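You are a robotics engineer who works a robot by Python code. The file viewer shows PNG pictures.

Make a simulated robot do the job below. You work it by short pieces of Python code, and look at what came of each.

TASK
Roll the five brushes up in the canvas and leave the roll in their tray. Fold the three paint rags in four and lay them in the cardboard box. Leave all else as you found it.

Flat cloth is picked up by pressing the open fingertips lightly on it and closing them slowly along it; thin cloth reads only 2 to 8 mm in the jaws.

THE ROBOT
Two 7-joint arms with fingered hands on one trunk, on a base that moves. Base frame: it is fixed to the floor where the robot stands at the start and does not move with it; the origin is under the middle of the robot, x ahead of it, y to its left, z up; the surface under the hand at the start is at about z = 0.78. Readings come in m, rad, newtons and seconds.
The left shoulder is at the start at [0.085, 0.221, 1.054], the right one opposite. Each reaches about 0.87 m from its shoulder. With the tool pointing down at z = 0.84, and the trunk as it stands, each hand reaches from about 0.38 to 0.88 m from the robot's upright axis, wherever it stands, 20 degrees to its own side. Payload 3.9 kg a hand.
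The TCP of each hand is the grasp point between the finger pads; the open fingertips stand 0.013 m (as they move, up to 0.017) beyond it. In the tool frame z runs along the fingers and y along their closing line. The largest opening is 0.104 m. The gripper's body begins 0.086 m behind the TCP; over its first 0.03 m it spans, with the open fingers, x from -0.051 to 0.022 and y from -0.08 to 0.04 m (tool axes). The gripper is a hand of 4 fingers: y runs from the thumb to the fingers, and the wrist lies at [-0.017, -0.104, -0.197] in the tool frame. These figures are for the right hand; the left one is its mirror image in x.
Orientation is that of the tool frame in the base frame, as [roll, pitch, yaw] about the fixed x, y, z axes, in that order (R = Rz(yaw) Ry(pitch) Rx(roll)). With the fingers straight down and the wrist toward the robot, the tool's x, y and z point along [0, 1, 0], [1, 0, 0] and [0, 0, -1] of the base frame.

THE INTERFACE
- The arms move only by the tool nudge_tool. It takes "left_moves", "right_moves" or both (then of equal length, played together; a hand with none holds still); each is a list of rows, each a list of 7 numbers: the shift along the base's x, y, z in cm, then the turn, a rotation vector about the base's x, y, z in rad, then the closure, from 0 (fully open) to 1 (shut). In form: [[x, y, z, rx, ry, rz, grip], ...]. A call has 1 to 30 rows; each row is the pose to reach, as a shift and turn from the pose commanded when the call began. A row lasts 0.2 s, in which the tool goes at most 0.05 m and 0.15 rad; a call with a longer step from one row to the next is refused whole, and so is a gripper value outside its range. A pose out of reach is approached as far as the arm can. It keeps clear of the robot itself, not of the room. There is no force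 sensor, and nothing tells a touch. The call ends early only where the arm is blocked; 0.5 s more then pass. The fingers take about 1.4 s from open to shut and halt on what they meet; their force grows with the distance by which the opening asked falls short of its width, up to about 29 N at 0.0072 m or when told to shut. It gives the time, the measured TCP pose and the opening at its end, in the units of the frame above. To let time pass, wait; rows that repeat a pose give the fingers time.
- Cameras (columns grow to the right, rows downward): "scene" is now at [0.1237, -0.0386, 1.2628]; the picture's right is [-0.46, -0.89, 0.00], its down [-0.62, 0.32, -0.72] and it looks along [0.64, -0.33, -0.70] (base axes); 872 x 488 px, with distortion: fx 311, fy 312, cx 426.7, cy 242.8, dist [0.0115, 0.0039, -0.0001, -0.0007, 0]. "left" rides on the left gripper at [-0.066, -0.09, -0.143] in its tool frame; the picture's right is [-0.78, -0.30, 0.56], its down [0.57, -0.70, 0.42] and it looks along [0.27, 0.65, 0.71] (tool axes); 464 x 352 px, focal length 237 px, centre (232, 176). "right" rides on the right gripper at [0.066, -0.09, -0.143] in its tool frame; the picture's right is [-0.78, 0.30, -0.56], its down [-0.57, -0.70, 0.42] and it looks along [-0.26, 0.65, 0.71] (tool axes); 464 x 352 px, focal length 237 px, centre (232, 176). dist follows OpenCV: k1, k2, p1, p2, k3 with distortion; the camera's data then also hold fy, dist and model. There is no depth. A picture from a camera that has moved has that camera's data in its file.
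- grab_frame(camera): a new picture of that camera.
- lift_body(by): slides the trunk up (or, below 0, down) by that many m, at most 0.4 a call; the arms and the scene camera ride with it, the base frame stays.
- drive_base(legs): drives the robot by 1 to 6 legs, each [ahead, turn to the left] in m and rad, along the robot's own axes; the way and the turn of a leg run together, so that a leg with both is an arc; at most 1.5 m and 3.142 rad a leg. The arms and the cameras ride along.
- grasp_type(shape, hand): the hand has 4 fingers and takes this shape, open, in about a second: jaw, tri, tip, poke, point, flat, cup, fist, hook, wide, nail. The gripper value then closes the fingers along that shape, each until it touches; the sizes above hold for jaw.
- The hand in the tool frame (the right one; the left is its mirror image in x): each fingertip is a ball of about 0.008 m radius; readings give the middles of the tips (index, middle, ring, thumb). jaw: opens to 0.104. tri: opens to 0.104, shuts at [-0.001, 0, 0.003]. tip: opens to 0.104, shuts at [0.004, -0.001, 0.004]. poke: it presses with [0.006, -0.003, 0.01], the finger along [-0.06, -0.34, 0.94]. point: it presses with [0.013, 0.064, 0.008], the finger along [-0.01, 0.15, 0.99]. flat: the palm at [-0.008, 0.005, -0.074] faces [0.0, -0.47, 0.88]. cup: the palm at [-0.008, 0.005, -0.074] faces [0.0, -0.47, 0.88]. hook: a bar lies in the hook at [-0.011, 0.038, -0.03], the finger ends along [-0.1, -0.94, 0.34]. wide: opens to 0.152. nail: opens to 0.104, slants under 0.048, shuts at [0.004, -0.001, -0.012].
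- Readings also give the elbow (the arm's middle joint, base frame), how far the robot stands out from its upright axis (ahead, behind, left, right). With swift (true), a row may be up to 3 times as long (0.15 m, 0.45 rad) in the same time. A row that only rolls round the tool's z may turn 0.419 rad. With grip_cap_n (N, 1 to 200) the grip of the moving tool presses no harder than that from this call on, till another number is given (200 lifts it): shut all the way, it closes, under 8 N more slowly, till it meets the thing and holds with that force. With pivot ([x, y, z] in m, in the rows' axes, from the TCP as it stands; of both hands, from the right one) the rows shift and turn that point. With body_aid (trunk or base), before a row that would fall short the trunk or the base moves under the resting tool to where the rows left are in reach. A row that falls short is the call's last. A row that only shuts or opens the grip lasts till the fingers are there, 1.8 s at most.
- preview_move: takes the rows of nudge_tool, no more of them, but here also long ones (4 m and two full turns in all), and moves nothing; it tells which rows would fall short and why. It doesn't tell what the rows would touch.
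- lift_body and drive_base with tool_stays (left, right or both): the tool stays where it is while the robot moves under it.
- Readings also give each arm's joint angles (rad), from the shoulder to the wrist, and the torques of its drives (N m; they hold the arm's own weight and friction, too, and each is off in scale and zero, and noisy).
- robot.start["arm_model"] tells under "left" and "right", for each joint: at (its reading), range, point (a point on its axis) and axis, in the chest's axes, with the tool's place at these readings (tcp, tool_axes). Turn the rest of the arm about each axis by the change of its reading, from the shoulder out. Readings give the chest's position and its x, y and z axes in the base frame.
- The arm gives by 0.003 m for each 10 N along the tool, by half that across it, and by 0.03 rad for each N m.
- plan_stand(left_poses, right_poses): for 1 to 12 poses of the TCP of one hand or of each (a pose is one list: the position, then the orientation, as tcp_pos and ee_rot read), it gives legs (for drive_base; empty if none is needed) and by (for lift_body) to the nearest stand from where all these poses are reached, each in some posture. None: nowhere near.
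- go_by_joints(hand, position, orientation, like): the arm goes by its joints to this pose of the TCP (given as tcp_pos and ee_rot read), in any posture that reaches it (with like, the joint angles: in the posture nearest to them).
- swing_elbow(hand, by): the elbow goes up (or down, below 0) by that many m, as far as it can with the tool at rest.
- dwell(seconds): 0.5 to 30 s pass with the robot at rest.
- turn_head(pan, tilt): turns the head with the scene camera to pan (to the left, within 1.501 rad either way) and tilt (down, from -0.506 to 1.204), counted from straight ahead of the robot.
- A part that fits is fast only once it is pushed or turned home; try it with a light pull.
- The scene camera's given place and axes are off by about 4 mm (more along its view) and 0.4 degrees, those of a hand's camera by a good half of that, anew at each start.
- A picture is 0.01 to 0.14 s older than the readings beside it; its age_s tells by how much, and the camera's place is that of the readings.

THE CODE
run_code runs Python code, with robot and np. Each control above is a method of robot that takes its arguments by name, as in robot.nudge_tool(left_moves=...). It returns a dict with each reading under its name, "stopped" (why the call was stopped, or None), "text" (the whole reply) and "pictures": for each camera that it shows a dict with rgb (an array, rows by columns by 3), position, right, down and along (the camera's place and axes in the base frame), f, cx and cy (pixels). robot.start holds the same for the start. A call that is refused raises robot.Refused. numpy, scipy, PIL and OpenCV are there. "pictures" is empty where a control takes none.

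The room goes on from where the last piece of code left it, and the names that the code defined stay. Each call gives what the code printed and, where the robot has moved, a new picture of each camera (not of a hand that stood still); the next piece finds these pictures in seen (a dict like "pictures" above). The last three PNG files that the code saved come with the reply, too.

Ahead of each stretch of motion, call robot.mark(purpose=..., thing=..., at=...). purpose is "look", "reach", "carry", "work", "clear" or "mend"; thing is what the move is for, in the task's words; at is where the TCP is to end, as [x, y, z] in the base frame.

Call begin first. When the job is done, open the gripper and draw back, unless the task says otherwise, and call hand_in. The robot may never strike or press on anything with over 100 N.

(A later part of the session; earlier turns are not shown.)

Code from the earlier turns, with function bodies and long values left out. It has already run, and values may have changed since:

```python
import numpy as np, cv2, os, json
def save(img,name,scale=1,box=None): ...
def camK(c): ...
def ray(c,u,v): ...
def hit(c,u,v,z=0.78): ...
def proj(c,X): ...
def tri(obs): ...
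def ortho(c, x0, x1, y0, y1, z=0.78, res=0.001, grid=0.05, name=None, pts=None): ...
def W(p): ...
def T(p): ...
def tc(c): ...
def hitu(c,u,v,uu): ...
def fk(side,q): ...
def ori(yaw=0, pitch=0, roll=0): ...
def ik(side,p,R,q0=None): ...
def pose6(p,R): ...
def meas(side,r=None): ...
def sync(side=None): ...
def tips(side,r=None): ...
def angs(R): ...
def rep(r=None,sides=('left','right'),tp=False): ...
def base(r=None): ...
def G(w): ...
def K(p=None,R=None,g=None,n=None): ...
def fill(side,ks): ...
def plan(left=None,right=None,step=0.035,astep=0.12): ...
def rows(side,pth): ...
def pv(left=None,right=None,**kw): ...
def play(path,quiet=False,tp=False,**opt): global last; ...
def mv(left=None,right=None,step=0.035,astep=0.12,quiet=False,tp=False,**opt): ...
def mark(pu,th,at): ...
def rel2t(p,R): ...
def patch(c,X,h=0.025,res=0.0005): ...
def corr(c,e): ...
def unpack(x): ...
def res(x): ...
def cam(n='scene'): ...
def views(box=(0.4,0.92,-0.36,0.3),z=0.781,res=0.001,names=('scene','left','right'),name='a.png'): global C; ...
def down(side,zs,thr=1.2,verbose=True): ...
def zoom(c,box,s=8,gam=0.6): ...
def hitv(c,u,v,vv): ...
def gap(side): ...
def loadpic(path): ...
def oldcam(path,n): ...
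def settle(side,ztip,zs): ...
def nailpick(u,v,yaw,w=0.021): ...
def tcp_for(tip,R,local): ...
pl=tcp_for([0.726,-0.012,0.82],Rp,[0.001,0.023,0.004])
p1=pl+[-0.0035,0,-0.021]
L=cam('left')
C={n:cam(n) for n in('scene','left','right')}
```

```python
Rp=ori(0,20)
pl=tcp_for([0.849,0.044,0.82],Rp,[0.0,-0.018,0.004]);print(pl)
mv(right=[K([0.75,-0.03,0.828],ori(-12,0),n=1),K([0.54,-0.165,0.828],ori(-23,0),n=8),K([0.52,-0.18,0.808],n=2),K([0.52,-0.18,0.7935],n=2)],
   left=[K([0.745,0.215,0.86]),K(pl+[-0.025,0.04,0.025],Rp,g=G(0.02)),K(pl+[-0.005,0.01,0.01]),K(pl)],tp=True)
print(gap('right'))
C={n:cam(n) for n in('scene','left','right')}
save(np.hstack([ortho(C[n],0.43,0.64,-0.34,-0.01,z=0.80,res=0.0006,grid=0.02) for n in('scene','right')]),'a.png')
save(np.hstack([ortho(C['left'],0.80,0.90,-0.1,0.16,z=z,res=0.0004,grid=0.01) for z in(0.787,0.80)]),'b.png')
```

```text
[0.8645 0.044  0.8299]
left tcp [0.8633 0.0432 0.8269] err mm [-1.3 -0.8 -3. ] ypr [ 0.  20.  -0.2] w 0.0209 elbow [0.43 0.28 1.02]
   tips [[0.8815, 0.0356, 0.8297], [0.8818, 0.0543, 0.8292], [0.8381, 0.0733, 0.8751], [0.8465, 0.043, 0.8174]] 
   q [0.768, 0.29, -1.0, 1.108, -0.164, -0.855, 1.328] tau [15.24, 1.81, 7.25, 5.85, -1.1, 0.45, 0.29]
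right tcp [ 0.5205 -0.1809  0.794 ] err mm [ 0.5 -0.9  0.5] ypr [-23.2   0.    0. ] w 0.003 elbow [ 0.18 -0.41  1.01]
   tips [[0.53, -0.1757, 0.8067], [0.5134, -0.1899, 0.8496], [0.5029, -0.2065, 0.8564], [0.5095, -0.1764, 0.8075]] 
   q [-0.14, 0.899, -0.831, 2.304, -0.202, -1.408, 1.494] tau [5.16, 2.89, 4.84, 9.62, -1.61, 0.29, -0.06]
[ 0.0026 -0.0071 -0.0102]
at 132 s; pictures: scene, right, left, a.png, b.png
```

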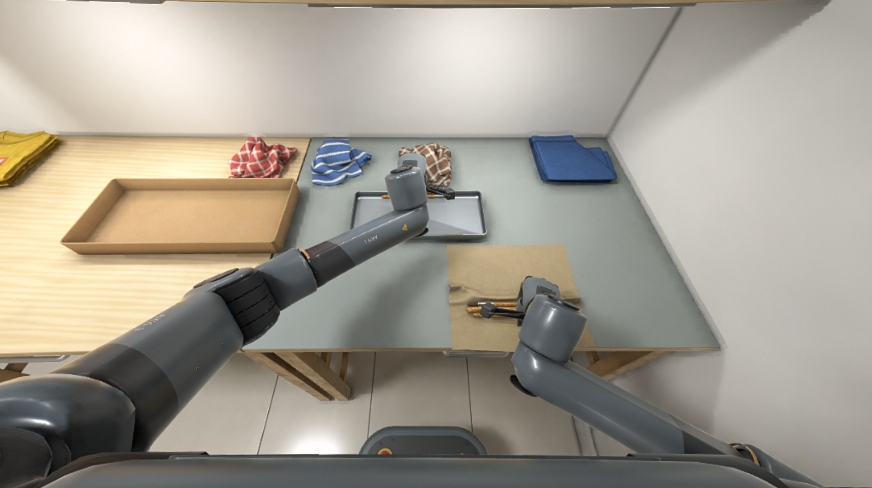

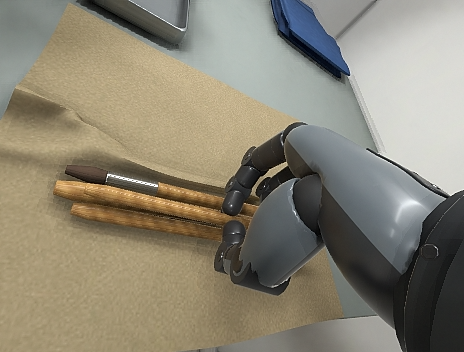

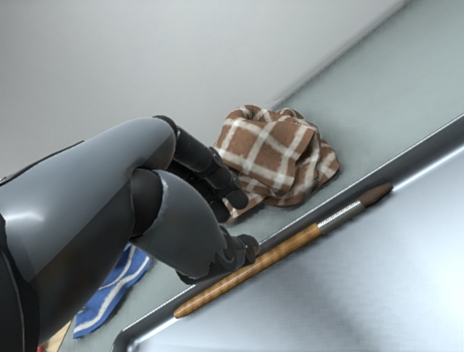

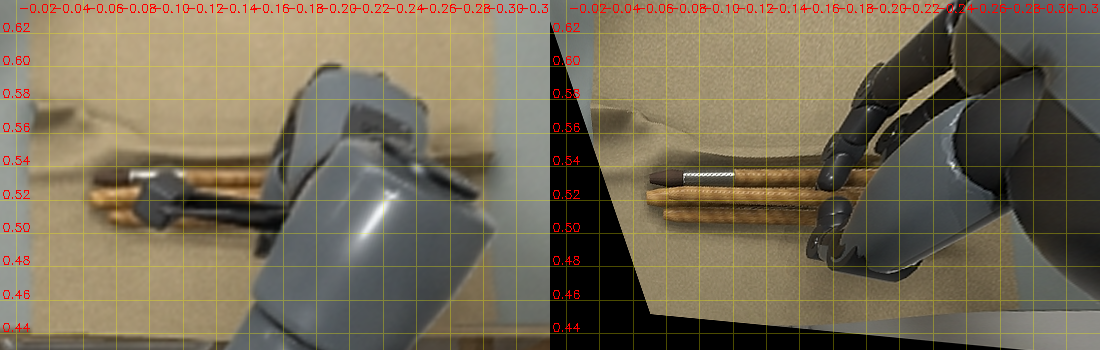

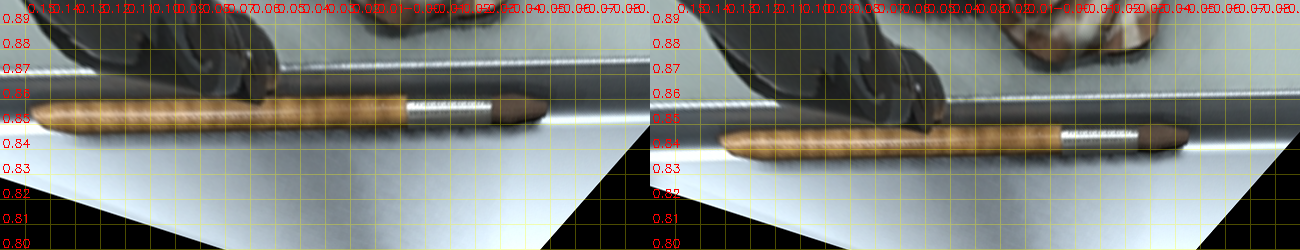

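```python
mark('clear','brush',[0.56,-0.17,0.835])
p1=pl+[0.004,0,-0.0205]
mv(right=[K([0.52,-0.18,0.7915],n=1),K(g=G(0.018),n=2),K(n=1),K([0.521,-0.18,0.812],n=2),K([0.56,-0.17,0.835],ori(-14,0),n=3)],
   left=[K(pl+[0.004,0,-0.007],n=1),K(p1,n=2),K(n=1),K(p1+[-0.008,0,-0.001],n=2),K(p1+[-0.02,0,-0.001],n=3)],tp=True)
C={n:cam(n) for n in('scene','left','right')}
save(np.hstack([ortho(C[n],0.43,0.64,-0.34,-0.01,z=0.788,res=0.0006,grid=0.02) for n in('scene','right')]),'a.png')
save(np.hstack([ortho(C[n],0.76,0.89,-0.12,0.2,z=0.787,res=0.0005,grid=0.02) for n in('scene','left')]),'b.png')
```

```text
left tcp [0.8482 0.0446 0.8071] err mm [-0.4  0.6 -1.3] ypr [ 0.1 20.1 -0.1] w 0.019 elbow [0.42 0.28 1.01]
   tips [[0.8664, 0.037, 0.81], [0.8667, 0.0558, 0.8094], [0.8229, 0.0746, 0.8553], [0.8314, 0.0444, 0.7976]] 
   q [0.717, 0.286, -1.007, 1.121, -0.227, -0.846, 1.365] tau [15.41, 1.38, 6.53, 5.47, -0.96, 0.25, 0.22]
right tcp [ 0.5603 -0.1716  0.836 ] err mm [ 0.3 -1.6  1. ] ypr [-14.1  -0.    0.1] w 0.0179 elbow [ 0.22 -0.42  1.02]
   tips [[0.5772, -0.1669, 0.8486], [0.5547, -0.182, 0.8823], [0.5467, -0.2, 0.8902], [0.5441, -0.1666, 0.8506]] 
   q [-0.01, 0.937, -0.768, 2.342, -0.01, -1.396, 1.323] tau [6.7, 4.0, 5.91, 9.97, -1.54, 0.24, -0.08]
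at 135 s; pictures: scene, right, left, a.png, b.png
```

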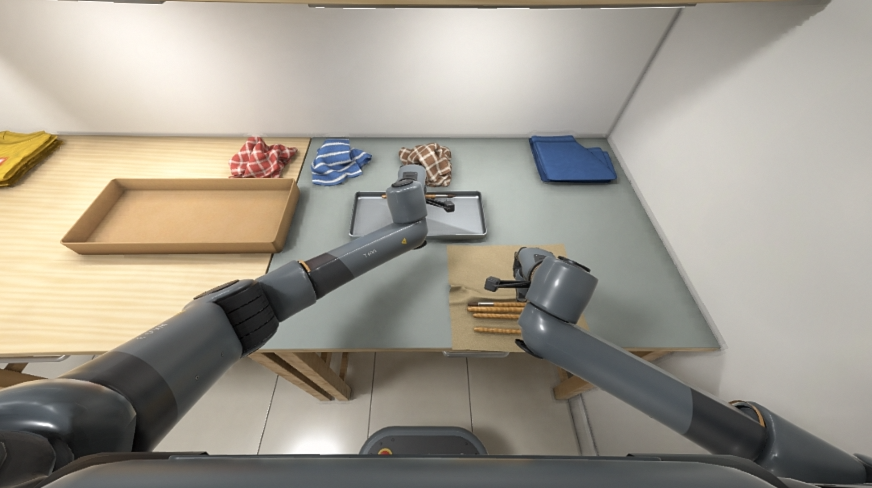

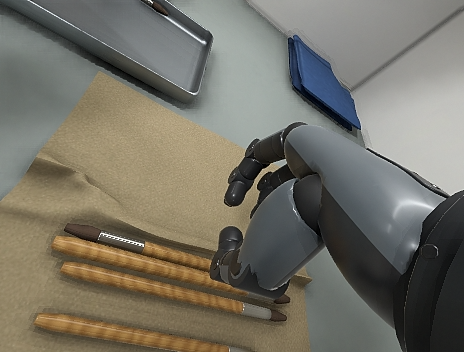

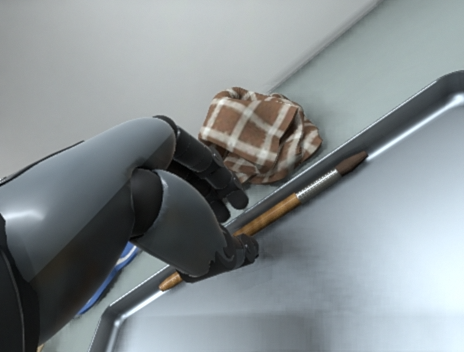

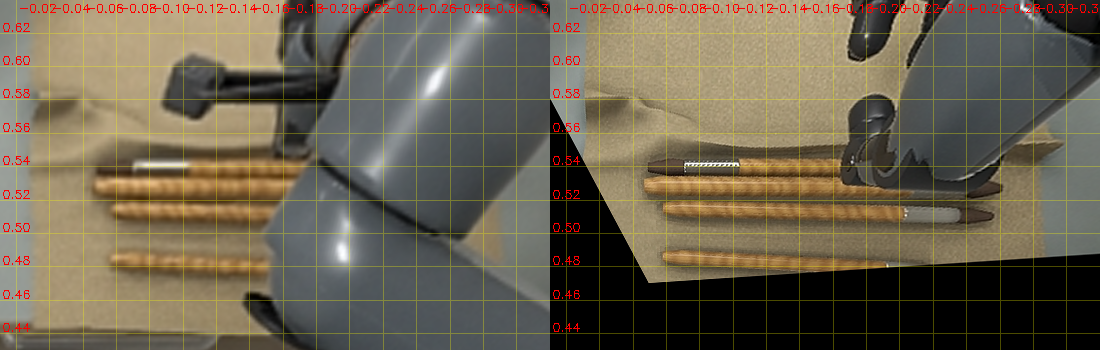

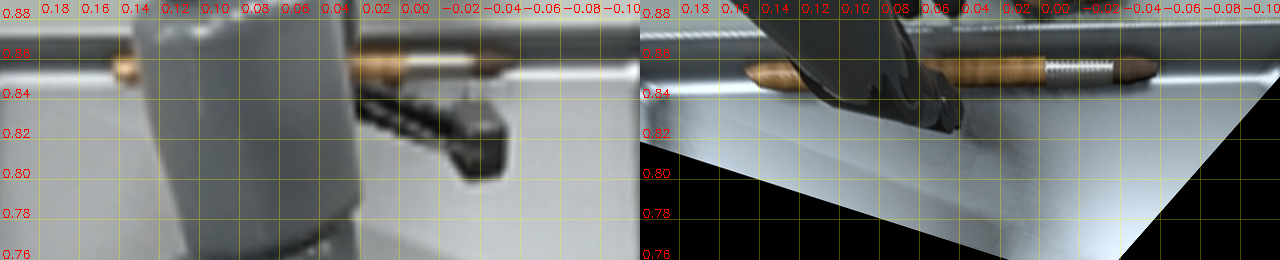

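```python
mark('work','brush',[0.85,0.044,0.808])
p1=pl+[0.0052,0,-0.0195]
mv(left=[K(pl+[-0.008,0,-0.008],n=1),K(pl+[0.0052,0,-0.008],n=2),K(p1,n=2)],tp=True)
L=cam('left')
mv(left=[K(p1+[-0.007,0,-0.0005],n=2)],tp=True)
C={n:cam(n) for n in('scene','left')}
save(np.hstack([ortho(c,0.80,0.89,-0.08,0.17,z=0.787,res=0.0004,grid=0.01) for c in(L,C['left'])]),'b.png')
```

```text
left tcp [0.8686 0.0454 0.8134] err mm [-1.1  1.4  3. ] ypr [-0.  20.1 -0.2] w 0.0191 elbow [0.43 0.27 1.02]
   tips [[0.8869, 0.0377, 0.8163], [0.8872, 0.0565, 0.8157], [0.8434, 0.0755, 0.8615], [0.8519, 0.0451, 0.8039]] 
   q [0.78, 0.262, -1.019, 1.019, -0.185, -0.798, 1.367] tau [13.7, 2.08, 5.55, 4.08, -0.41, 0.05, 0.12]
left tcp [0.8626 0.0427 0.8086] err mm [-0.2 -1.3 -1.3] ypr [ 0.1 20.1 -0.1] w 0.0188 elbow [0.43 0.27 1.02]
   tips [[0.8808, 0.035, 0.8115], [0.8811, 0.0538, 0.8109], [0.8373, 0.0726, 0.8568], [0.8458, 0.0424, 0.7991]] 
   q [0.761, 0.271, -1.019, 1.049, -0.199, -0.812, 1.372] tau [14.95, 0.15, 6.55, 4.86, -0.97, 0.42, 0.31]
at 137 s; pictures: scene, left, b.png
```

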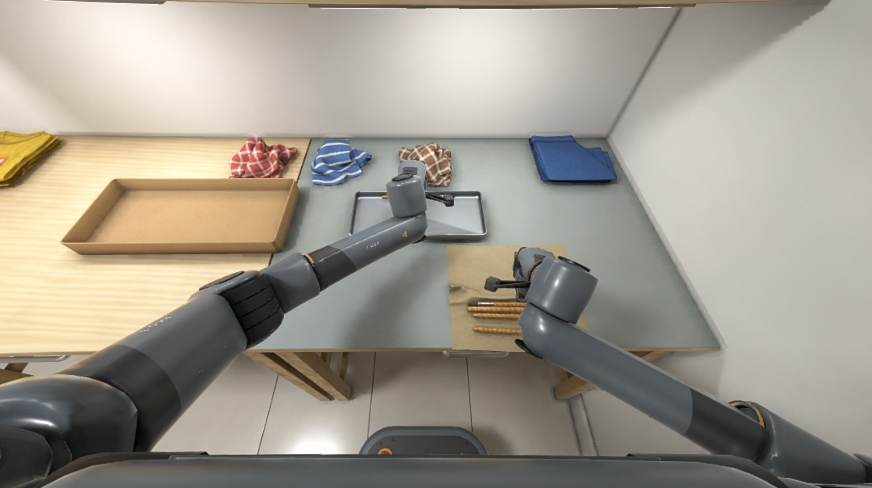

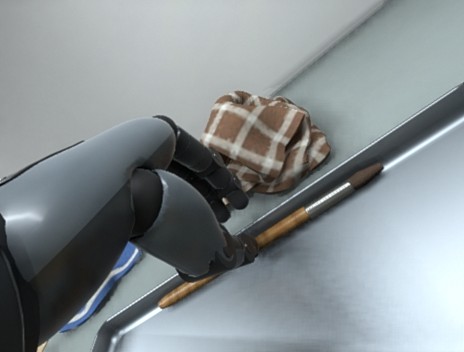

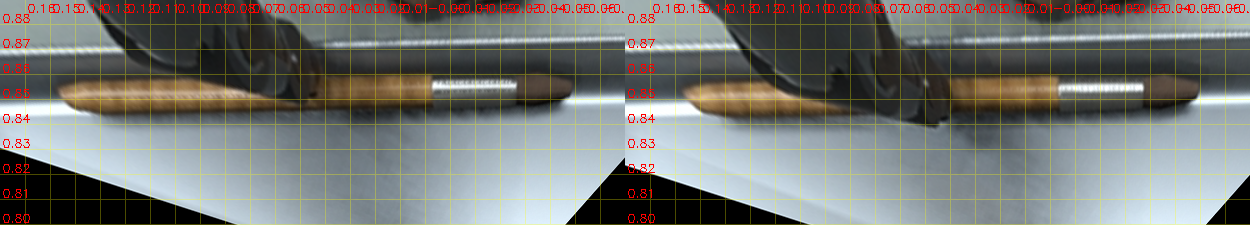

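```python
mark('mend','brush',[0.82,0.044,0.803])
mv(left=[K([0.85,0.044,0.828],ori(0,14),G(0.03),n=2),K([0.818,0.044,0.816],ori(0,0),G(0.05),n=4)],tp=True)
du=0.8505-tips('left')[:2,0].mean();p1=np.array([0.818+du,0.044,0.802])
mv(left=[K(p1,n=2)],tp=True)
mv(left=[K(p1+[-0.011,0,0],n=3)],tp=True)
C={n:cam(n) for n in('scene','left')}
save(ortho(C['left'],0.80,0.89,-0.08,0.17,z=0.787,res=0.0004,grid=0.01),'b.png')
```

```text
left tcp [0.8178 0.0444 0.8155] err mm [-0.2  0.4 -0.5] ypr [-0.2 -0.1 -0.1] w 0.0489 elbow [0.44 0.28 1.02]
   tips [[0.8496, 0.0341, 0.8113], [0.8511, 0.055, 0.8111], [0.8109, 0.0744, 0.8695], [0.7848, 0.0453, 0.8136]] 
   q [0.803, 0.288, -0.93, 1.204, 0.271, -1.115, 1.021] tau [16.02, 1.39, 7.07, 5.22, -1.04, 0.43, 0.28]
left tcp [0.8176 0.0431 0.8058] err mm [-0.6 -0.9  3.8] ypr [-0.2  0.5  0.1] w 0.049 elbow [0.44 0.27 1.03]
   tips [[0.8495, 0.0328, 0.802], [0.8484, 0.0541, 0.8031], [0.8101, 0.073, 0.8598], [0.7838, 0.0442, 0.8036]] 
   q [0.805, 0.286, -0.962, 1.178, 0.26, -1.079, 1.051] tau [10.94, 1.82, 5.3, 3.85, -0.16, 0.19, 0.25]
left tcp [0.8067 0.0438 0.8021] err mm [-0.4 -0.2  0.1] ypr [-0.1  0.3  0.1] w 0.0493 elbow [0.43 0.28 1.02]
   tips [[0.8393, 0.0338, 0.7988], [0.8405, 0.055, 0.799], [0.7994, 0.0736, 0.8561], [0.773, 0.0449, 0.8]] 
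   q [0.775, 0.302, -0.962, 1.23, 0.244, -1.103, 1.061] tau [12.72, 1.06, 6.17, 3.98, -0.67, 0.3, 0.25]
at 140 s; pictures: scene, left, b.png
```

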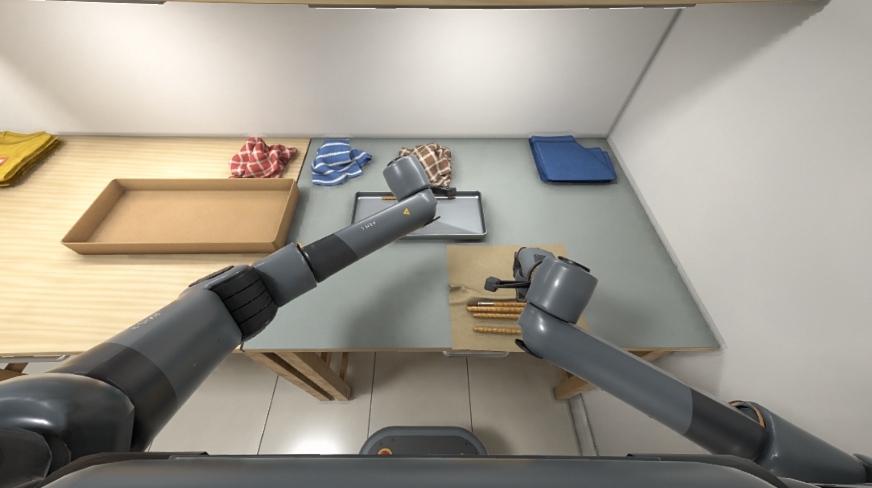

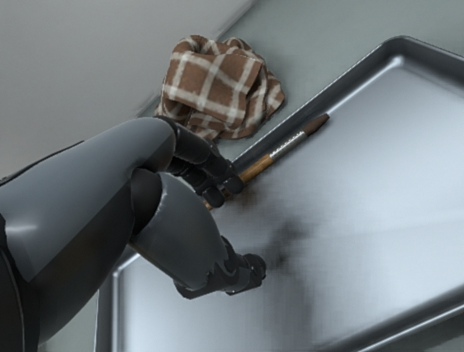

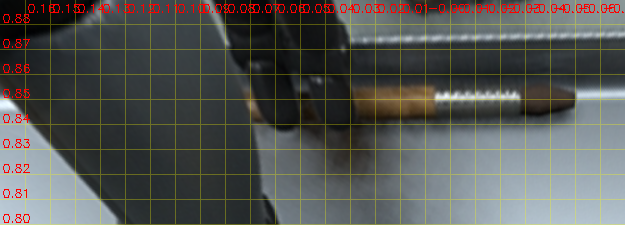

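```python
p1=np.array([0.8195,0.044,0.8025])
mv(left=[K([0.808,0.044,0.81],n=1),K([0.8195,0.044,0.81],n=1),K(p1,n=2),K(p1+[-0.008,0,-0.002],n=2),K(p1+[-0.016,0,-0.004],n=2)],tp=True)
C={n:cam(n) for n in('scene','left')}
save(ortho(C['left'],0.78,0.89,-0.08,0.17,z=0.787,res=0.0004,grid=0.01),'b.png')
```

```text
left tcp [0.8061 0.0441 0.8042] err mm [2.6 0.1 5.7] ypr [-0.   1.2 -0.2] w 0.0522 elbow [0.43 0.28 1.02]
   tips [[0.8421, 0.0345, 0.8006], [0.8397, 0.0547, 0.8001], [0.7979, 0.0742, 0.8579], [0.7723, 0.0451, 0.8016]] 
   q [0.761, 0.304, -0.955, 1.248, 0.222, -1.1, 1.068] tau [7.58, 1.31, 3.08, 3.21, 0.6, -0.54, 0.03]
at 143 s; pictures: scene, b.png
```

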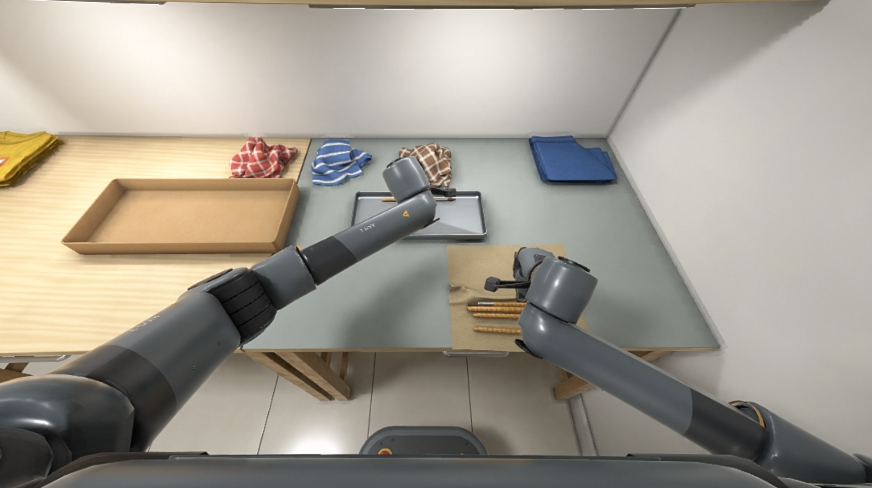

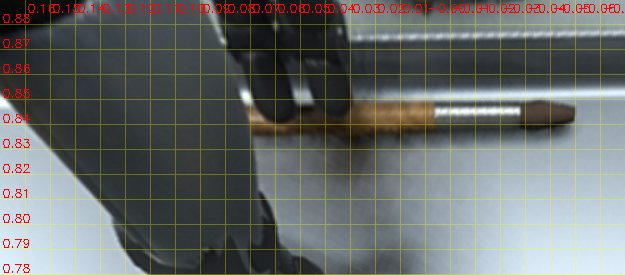

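```python
mv(left=[K([0.806,0.044,0.811],n=1),K([0.8195,0.044,0.81],n=1),K([0.819,0.044,0.80],n=2),K([0.815,0.044,0.7965],n=2),K([0.781,0.044,0.797],g=G(0.03),n=9),K(n=1)],quiet=True)
mark('reach','brush',[0.79,0.04,0.779])
mv(left=[K([0.785,0.044,0.803],n=1),K([0.783,0.055,0.835],n=1),K([0.755,0.18,0.86],n=3),K([0.72,0.27,0.87],n=3),K(n=2)],
   right=[K(n=1),K(n=1),K([0.63,-0.12,0.845],n=3),K([0.73,-0.02,0.845],n=3),K([0.79,0.04,0.825],ori(-15,0),G(0.02),n=2)],quiet=True)
C={n:cam(n) for n in('scene','left','right')}
save(np.hstack([ortho(C[n],0.70,0.88,-0.12,0.2,z=0.787,res=0.0005,grid=0.02) for n in('scene','left','right')]),'a.png')
```

```text
at 150 s; pictures: scene, right, left, a.png
```

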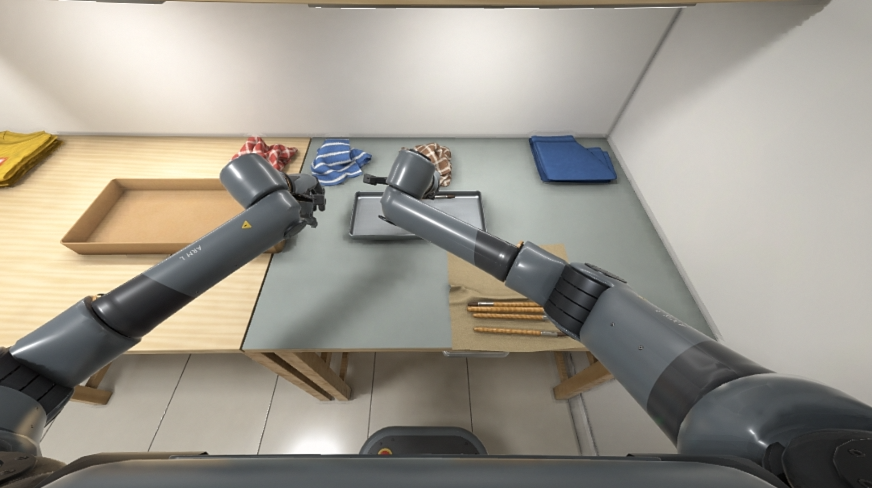

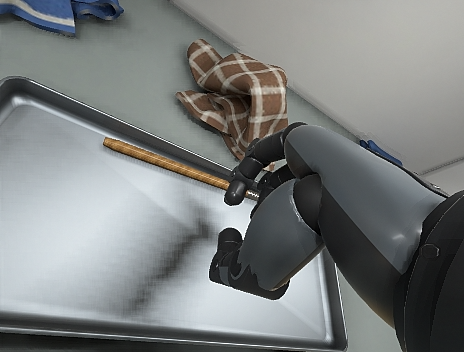

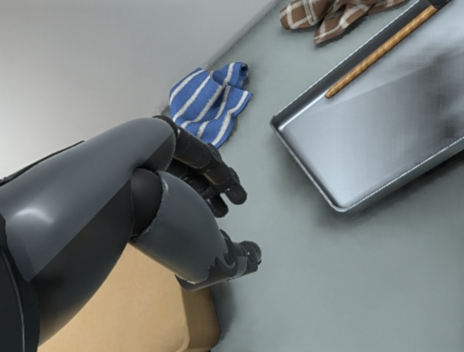

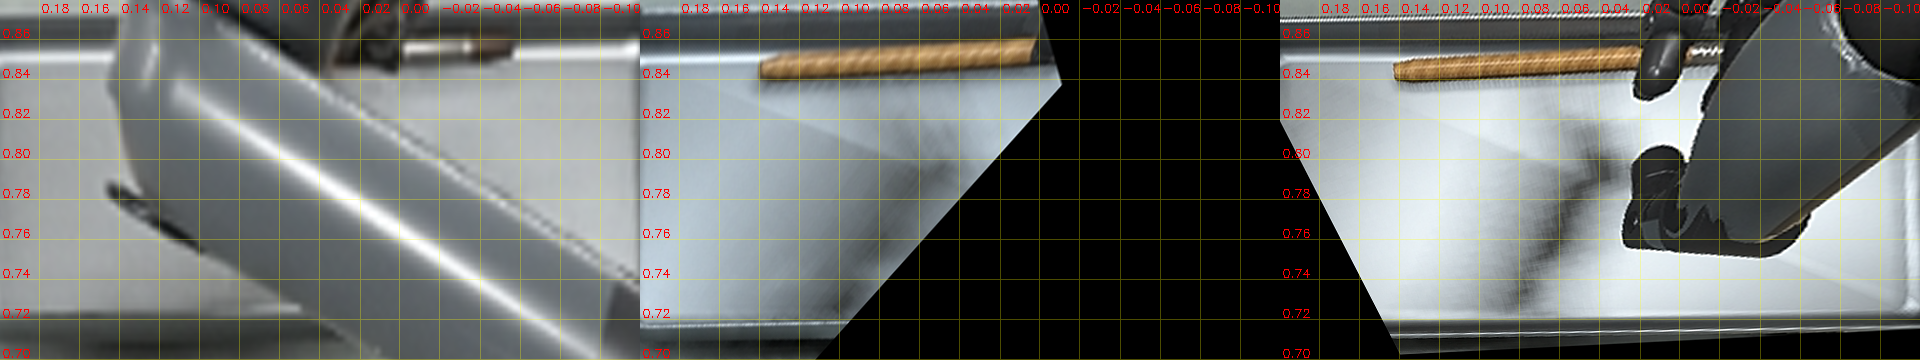

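```python
mark('mend','brush',[0.815,0.032,0.803])
mv(right=[K([0.813,0.032,0.822],ori(0,0),G(0.056),n=4),K(n=1)],tp=True)
def idx_to(u,v,z):
    d=tips('right')[0]-meas('right')[0];return np.array([u,v,z])-d
p1=idx_to(0.8505,0.044,0.7985)
mv(right=[K(p1+[0,0,0.009],n=1),K(p1,n=2)],tp=True)
mv(right=[K(p1+[-0.012,0,-0.001],n=3)],tp=True)
C={n:cam(n) for n in('scene','right')}
save(ortho(C['right'],0.78,0.89,-0.08,0.17,z=0.787,res=0.0004,grid=0.01),'b.png')
```

```text
right tcp [0.8139 0.0315 0.8231] err mm [ 0.9 -0.5  1.1] ypr [-0.2  0.  -0.2] w 0.0558 elbow [ 0.45 -0.21  1.03]
   tips [[0.8482, 0.0421, 0.8305], [0.8109, 0.0203, 0.8694], [0.8074, 0.001, 0.8775], [0.7761, 0.0315, 0.8311]] 
   q [0.845, 0.25, -0.969, 1.183, 0.272, -1.143, 1.068] tau [17.44, -1.27, 7.22, 8.18, -1.45, 0.41, -0.04]
right tcp [0.8149 0.0345 0.7955] err mm [-1.4  1.1  4.4] ypr [0.  0.7 0.1] w 0.0557 elbow [ 0.44 -0.2   1.02]
   tips [[0.8478, 0.0435, 0.8032], [0.8113, 0.023, 0.8417], [0.8078, 0.0037, 0.8497], [0.777, 0.0343, 0.803]] 
   q [0.834, 0.209, -0.993, 1.082, 0.239, -1.052, 1.089] tau [13.75, -0.42, 4.78, 5.73, -0.55, 0.25, -0.16]
right tcp [0.8067 0.0347 0.7943] err mm [2.4 1.3 4.2] ypr [-0.1  0.7  0.1] w 0.0557 elbow [ 0.44 -0.21  1.02]
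   tips [[0.8419, 0.0444, 0.801], [0.8031, 0.0232, 0.8405], [0.7995, 0.0039, 0.8485], [0.7688, 0.0345, 0.8018]] 
   q [0.805, 0.225, -0.993, 1.136, 0.218, -1.075, 1.103] tau [12.96, -1.38, 4.33, 6.35, -0.53, 0.1, -0.12]
at 154 s; pictures: scene, right, b.png
```

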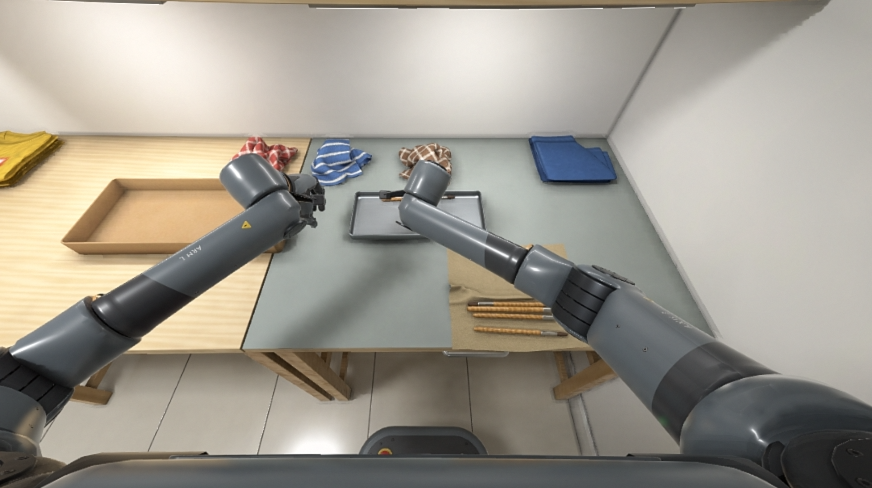

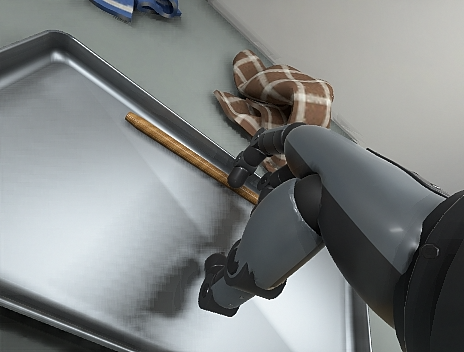

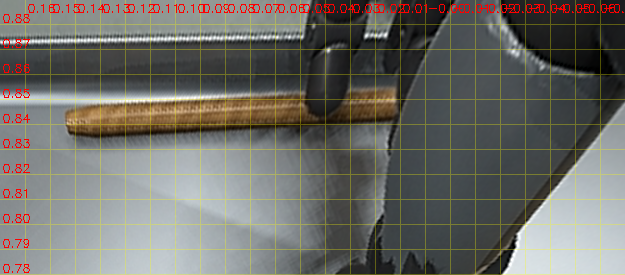

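```python
mark('mend','brush',[0.872,0.12,0.798])
mv(right=[K([0.805,0.03,0.825],n=2),K([0.72,-0.09,0.845],ori(-10,0),G(0.02),n=4),K([0.70,-0.11,0.845],n=2)],
   left=[K(n=2),K([0.83,0.2,0.85],g=G(0.03),n=4),K([0.872,0.12,0.822],n=2)],tp=True)
C={n:cam(n) for n in('scene','left')}
save(np.hstack([ortho(C['left'],0.80,0.90,-0.07,0.18,z=z,res=0.0004,grid=0.01) for z in(0.787,0.80)]),'b.png')
```

```text
left tcp [0.8712 0.1201 0.8208] err mm [-0.8  0.1 -1.2] ypr [ 0.  -0.1  0.2] w 0.0314 elbow [0.45 0.29 1.05]
   tips [[0.8936, 0.1114, 0.8171], [0.8937, 0.1304, 0.8169], [0.8642, 0.1498, 0.8749], [0.8478, 0.1195, 0.8172]] 
   q [0.869, 0.351, -0.864, 1.035, 0.412, -0.983, 0.845] tau [17.11, 3.1, 6.49, 4.59, -1.15, 0.64, 0.32]
right tcp [ 0.6983 -0.1127  0.8473] err mm [-1.7 -2.7  2.3] ypr [-10.    0.1  -0.1] w 0.021 elbow [ 0.34 -0.35  1.  ]
   tips [[0.7169, -0.1072, 0.8589], [0.6923, -0.1231, 0.8921], [0.6866, -0.1417, 0.9016], [0.6803, -0.1083, 0.8607]] 
   q [0.429, 0.677, -0.824, 1.922, 0.178, -1.395, 1.183] tau [12.31, 2.36, 7.37, 8.96, -1.44, 0.35, -0.16]
at 156 s; pictures: scene, right, left, b.png
```

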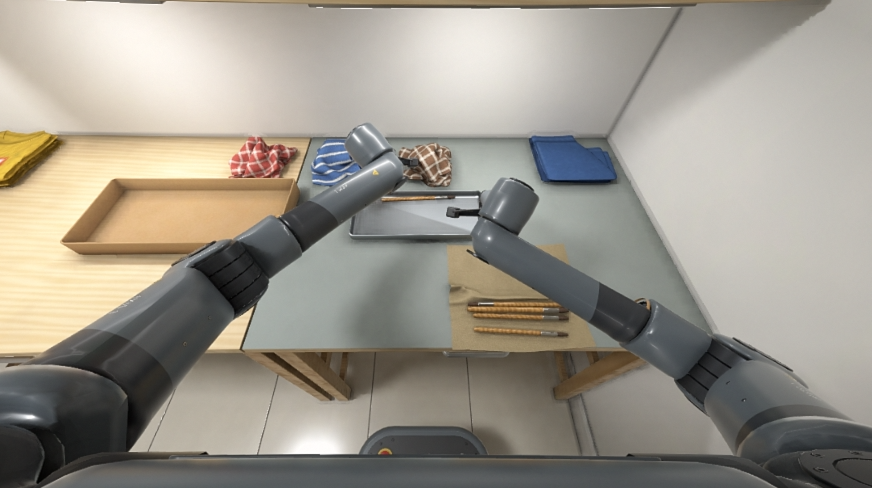

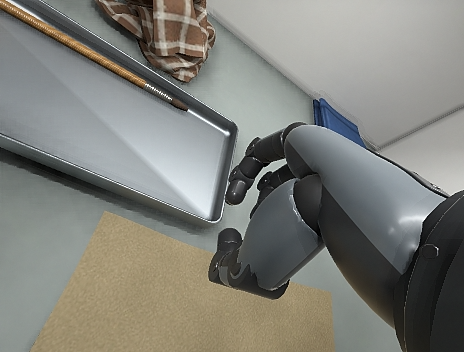

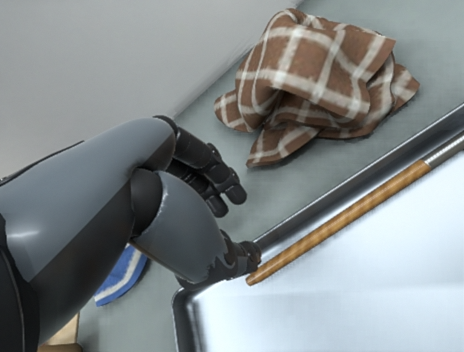

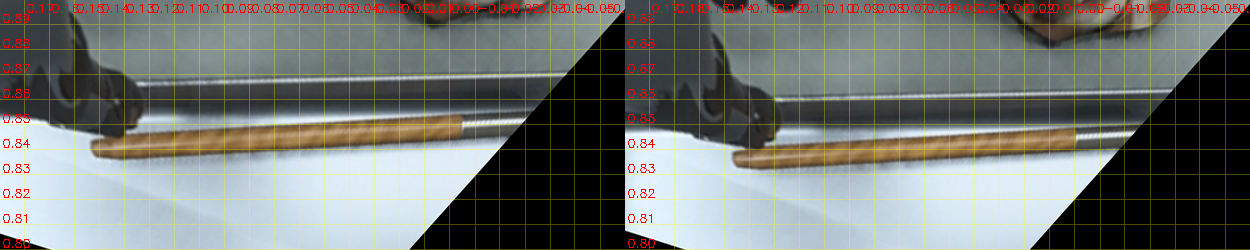

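```python
mv(left=[K([0.875,0.122,0.81],n=1),K([0.875,0.122,0.7975],n=3)],tp=True)
mv(left=[K([0.865,0.115,0.7965],g=G(0.044),n=4),K([0.85,0.075,0.7965],g=G(0.058),n=6),K([0.841,0.05,0.7965],g=G(0.064),n=5),K(n=1)],tp=True)
C={n:cam(n) for n in('scene','left','right')}
save(np.hstack([ortho(C[n],0.70,0.88,-0.12,0.2,z=0.787,res=0.0005,grid=0.02) for n in('scene','left','right')]),'a.png')
```

```text
left tcp [0.8746 0.1232 0.7975] err mm [-0.4  1.2  0. ] ypr [ 0.  -0.1  0.2] w 0.0314 elbow [0.45 0.28 1.04]
   tips [[0.897, 0.1146, 0.7938], [0.8971, 0.1336, 0.7936], [0.8676, 0.153, 0.8516], [0.8512, 0.1226, 0.7939]] 
   q [0.874, 0.312, -0.88, 0.932, 0.407, -0.909, 0.838] tau [16.86, 4.29, 6.24, 4.94, -0.96, 0.64, 0.13]
left tcp [0.8412 0.0504 0.7959] err mm [ 0.2  0.4 -0.6] ypr [-0.1 -0.2  0.2] w 0.0646 elbow [0.45 0.26 1.03]
   tips [[0.8809, 0.0407, 0.7916], [0.8811, 0.0615, 0.792], [0.8344, 0.0802, 0.85], [0.7989, 0.0505, 0.793]] 
   q [0.853, 0.237, -0.939, 1.021, 0.302, -1.007, 0.99] tau [15.3, 1.11, 6.08, 4.75, -0.8, 0.36, 0.23]
at 162 s; pictures: scene, left, a.png
```

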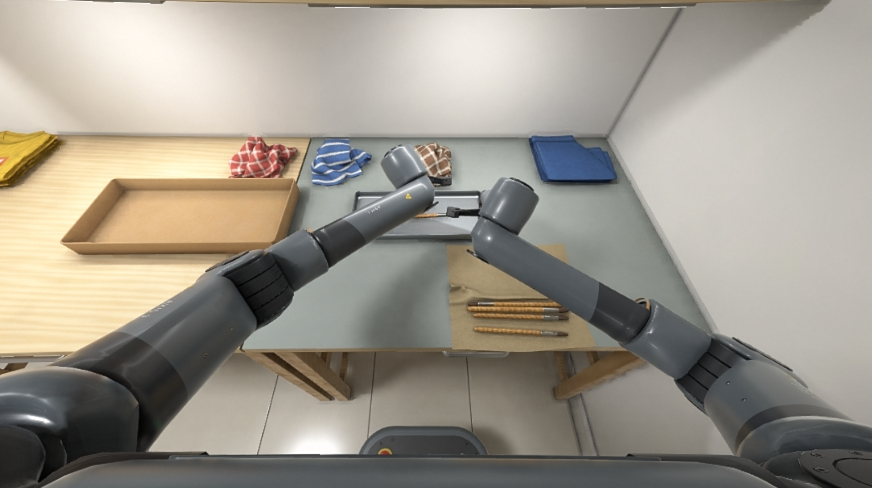

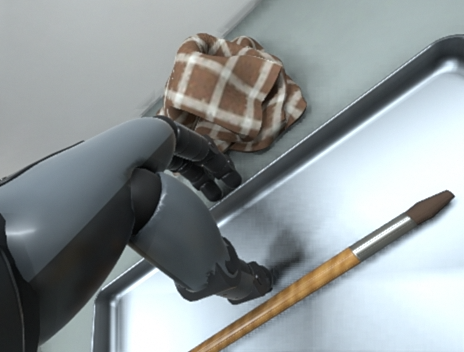

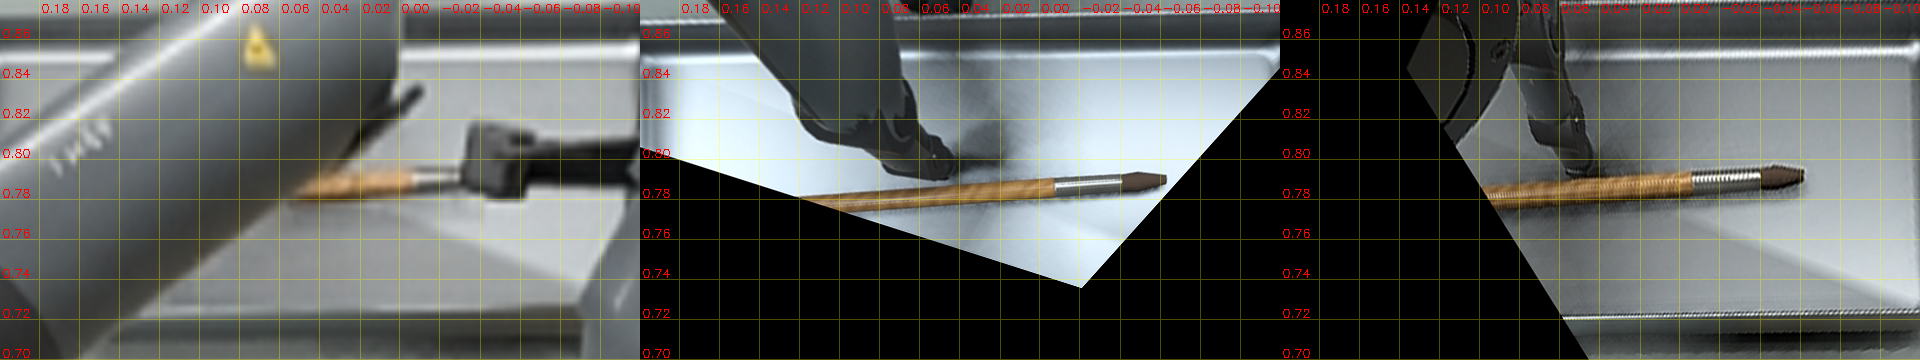

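```python
mark('reach','brush',[0.785,0.032,0.779])
mv(left=[K([0.845,0.052,0.835],n=2),K([0.76,0.22,0.86],g=G(0.03),n=4),K([0.66,0.27,0.87],n=3)],
   right=[K(n=2),K([0.74,-0.05,0.84],n=4),K([0.785,0.032,0.822],ori(-11,0),G(0.02),n=3)],quiet=True)
R=cam('right');save(ortho(R,0.70,0.88,-0.12,0.2,z=0.787,res=0.0005,grid=0.02),'b.png')
# locate the handle automatically
def rod(c,box,z,res=0.0005):
    im=ortho(c,*box,z=z,res=res,grid=0).astype(float)
    m=(im[...,0]>im[...,2]*1.5)&(im[...,0]>70)
    i,j=np.nonzero(m);uu=box[1]-(i+.5)*res;vv=box[3]-(j+.5)*res
    k,b=np.polyfit(vv,uu,1);return k,b,vv.min(),vv.max()
k,b,v0,v1=rod(R,(0.74,0.83,0.03,0.18),0.787);print(k,b,v0,v1)
vc=v1-0.099;uc=k*vc+b;print(uc,vc)
if abs(uc-0.783)<0.008 and abs(vc-0.036)<0.01:
    ok=nailpick(uc+0.0005,vc,-np.degrees(np.arctan(k))-15,0.02)
    C={n:cam(n) for n in('scene','right')}
    save(np.hstack([ortho(C[n],0.72,0.86,-0.1,0.18,z=0.817,res=0.0005,grid=0.02) for n in('scene','right')]),'a.png')
    print(rod(C['right'],(0.75,0.81,0.05,0.16),0.817))
```

```text
-0.07314107692598246 0.7852405373202239 0.03025 0.13824999999999998
0.782369750050879 0.03924999999999998
right tcp [0.7838 0.0345 0.7804] err mm [0.1 0.1 2.9] ypr [-11.   -0.1   0.1] w 0.0202 elbow [ 0.43 -0.2   1.01]
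   tips [[0.8026, 0.0396, 0.792], [0.7778, 0.0241, 0.8252], [0.7718, 0.0055, 0.8347], [0.7659, 0.0392, 0.7938]] 
   q [0.764, 0.192, -1.014, 1.157, 0.124, -1.21, 1.314] tau [15.24, -2.59, 5.8, 8.69, -1.28, 0.33, -0.11]
right tcp [0.7836 0.0347 0.7801] err mm [-0.2  0.3  2.6] ypr [-11.1  -0.1   0.1] w 0.0043 elbow [ 0.43 -0.2   1.01]
   tips [[0.7922, 0.0408, 0.7916], [0.7791, 0.0243, 0.8309], [0.7712, 0.0065, 0.8389], [0.771, 0.0377, 0.7944]] 
   q [0.764, 0.192, -1.014, 1.155, 0.124, -1.208, 1.314] tau [15.14, -2.6, 5.41, 7.87, -1.06, 0.21, -0.19]
[ 0.0042 -0.0055 -0.0098]
right tcp [0.7833 0.0338 0.8109] err mm [-0.5 -0.6  1.9] ypr [-11.   -0.1   0.1] w 0.0036 elbow [ 0.43 -0.21  1.01]
   tips [[0.7913, 0.0404, 0.8221], [0.7798, 0.0235, 0.8665], [0.773, 0.0047, 0.8738], [0.7706, 0.0374, 0.8239]] 
   q [0.787, 0.227, -1.0, 1.246, 0.159, -1.285, 1.299] tau [16.73, -1.46, 6.86, 8.73, -1.38, 0.24, -0.15]
[ 0.0038 -0.0044 -0.0075]
(np.float64(-0.12553402069187436), np.float64(0.7863037684044067), np.float64(0.05025), np.float64(0.13875))
at 169 s; pictures: scene, right, left, b.png, a.png
```

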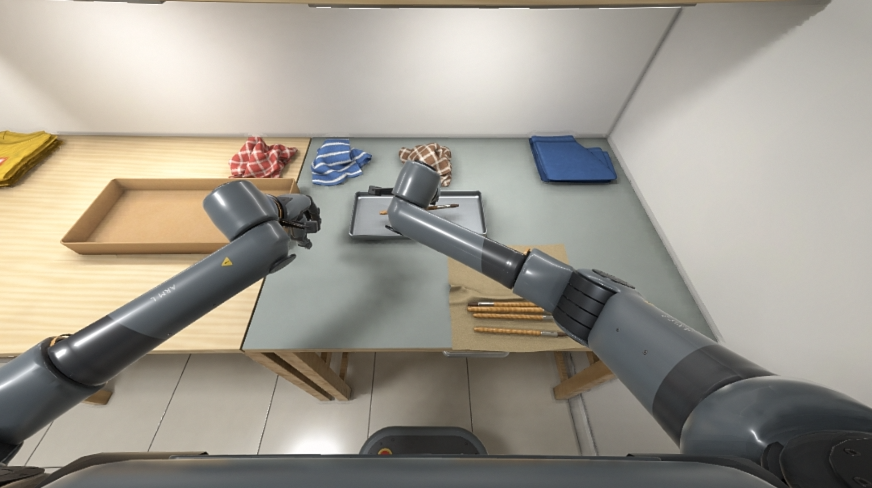

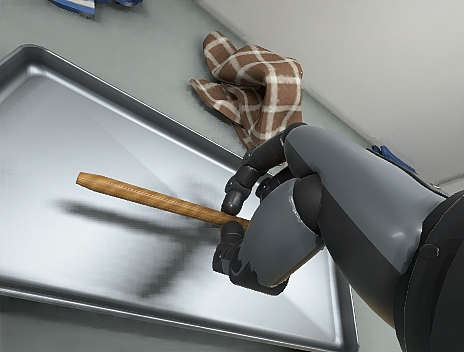

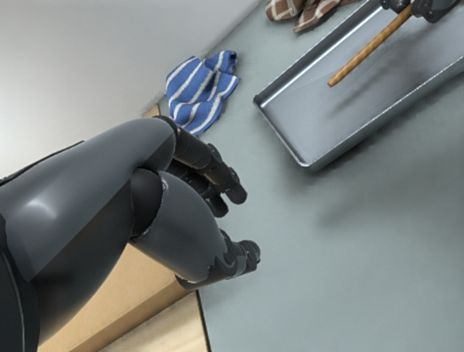

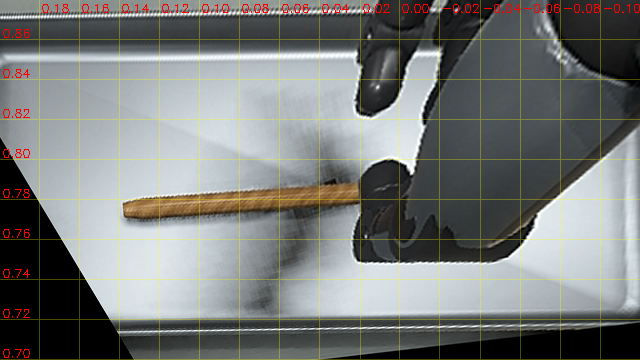

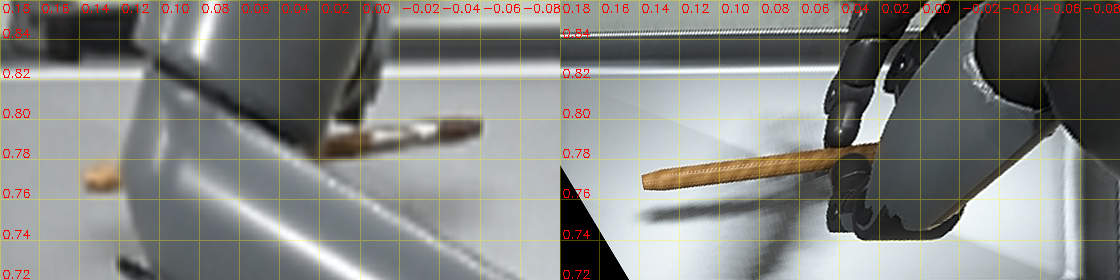

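```python
mv(right=[K([0.76,0.015,0.828],ori(-12,0),n=1),K([0.565,-0.16,0.826],ori(-19,0),n=8),K([0.5465,-0.179,0.806],n=2),K([0.5465,-0.179,0.7915],n=2)],tp=True)
R=cam('right');print(rod(R,(0.535,0.56,-0.15,-0.06),0.80),gap('right'))
save(ortho(R,0.43,0.64,-0.34,-0.01,z=0.80,res=0.0006,grid=0.02),'b.png')
mark('clear','brush',[0.50,-0.29,0.84])
mv(right=[K([0.5465,-0.179,0.7895],n=1),K(g=G(0.018),n=3),K(n=1),K([0.5465,-0.18,0.815],n=2),K([0.50,-0.29,0.84],ori(0,0),G(0.04),n=5)],
   left=[K(n=1),K([0.62,0.2,0.865],n=3),K([0.60,0.17,0.862],n=1),K([0.56,0.1,0.855],n=2),K([0.50,-0.04,0.84],g=G(0.04),n=5)],quiet=True)
C={n:cam(n) for n in('scene','left','right')}
save(np.hstack([ortho(C[n],0.42,0.72,-0.35,0.0,z=0.786,res=0.0006,grid=0.02) for n in('scene','left','right')]),'a.png')
```

```text
right tcp [ 0.5464 -0.1797  0.7909] err mm [-0.1 -0.7 -0.6] ypr [-18.8   0.2   0.1] w 0.0035 elbow [ 0.21 -0.42  1.01]
   tips [[0.5552, -0.1743, 0.8021], [0.5412, -0.1893, 0.8465], [0.5319, -0.207, 0.8538], [0.5342, -0.1743, 0.8039]] 
   q [-0.058, 0.925, -0.84, 2.257, -0.129, -1.344, 1.452] tau [6.8, 3.22, 5.63, 10.33, -1.56, 0.21, -0.13]
(np.float64(0.02880004087824396), np.float64(0.5472708773592807), np.float64(-0.14975), np.float64(-0.06075)) [ 0.0038 -0.0044 -0.0075]
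at 175 s; pictures: scene, right, left, b.png, a.png
```

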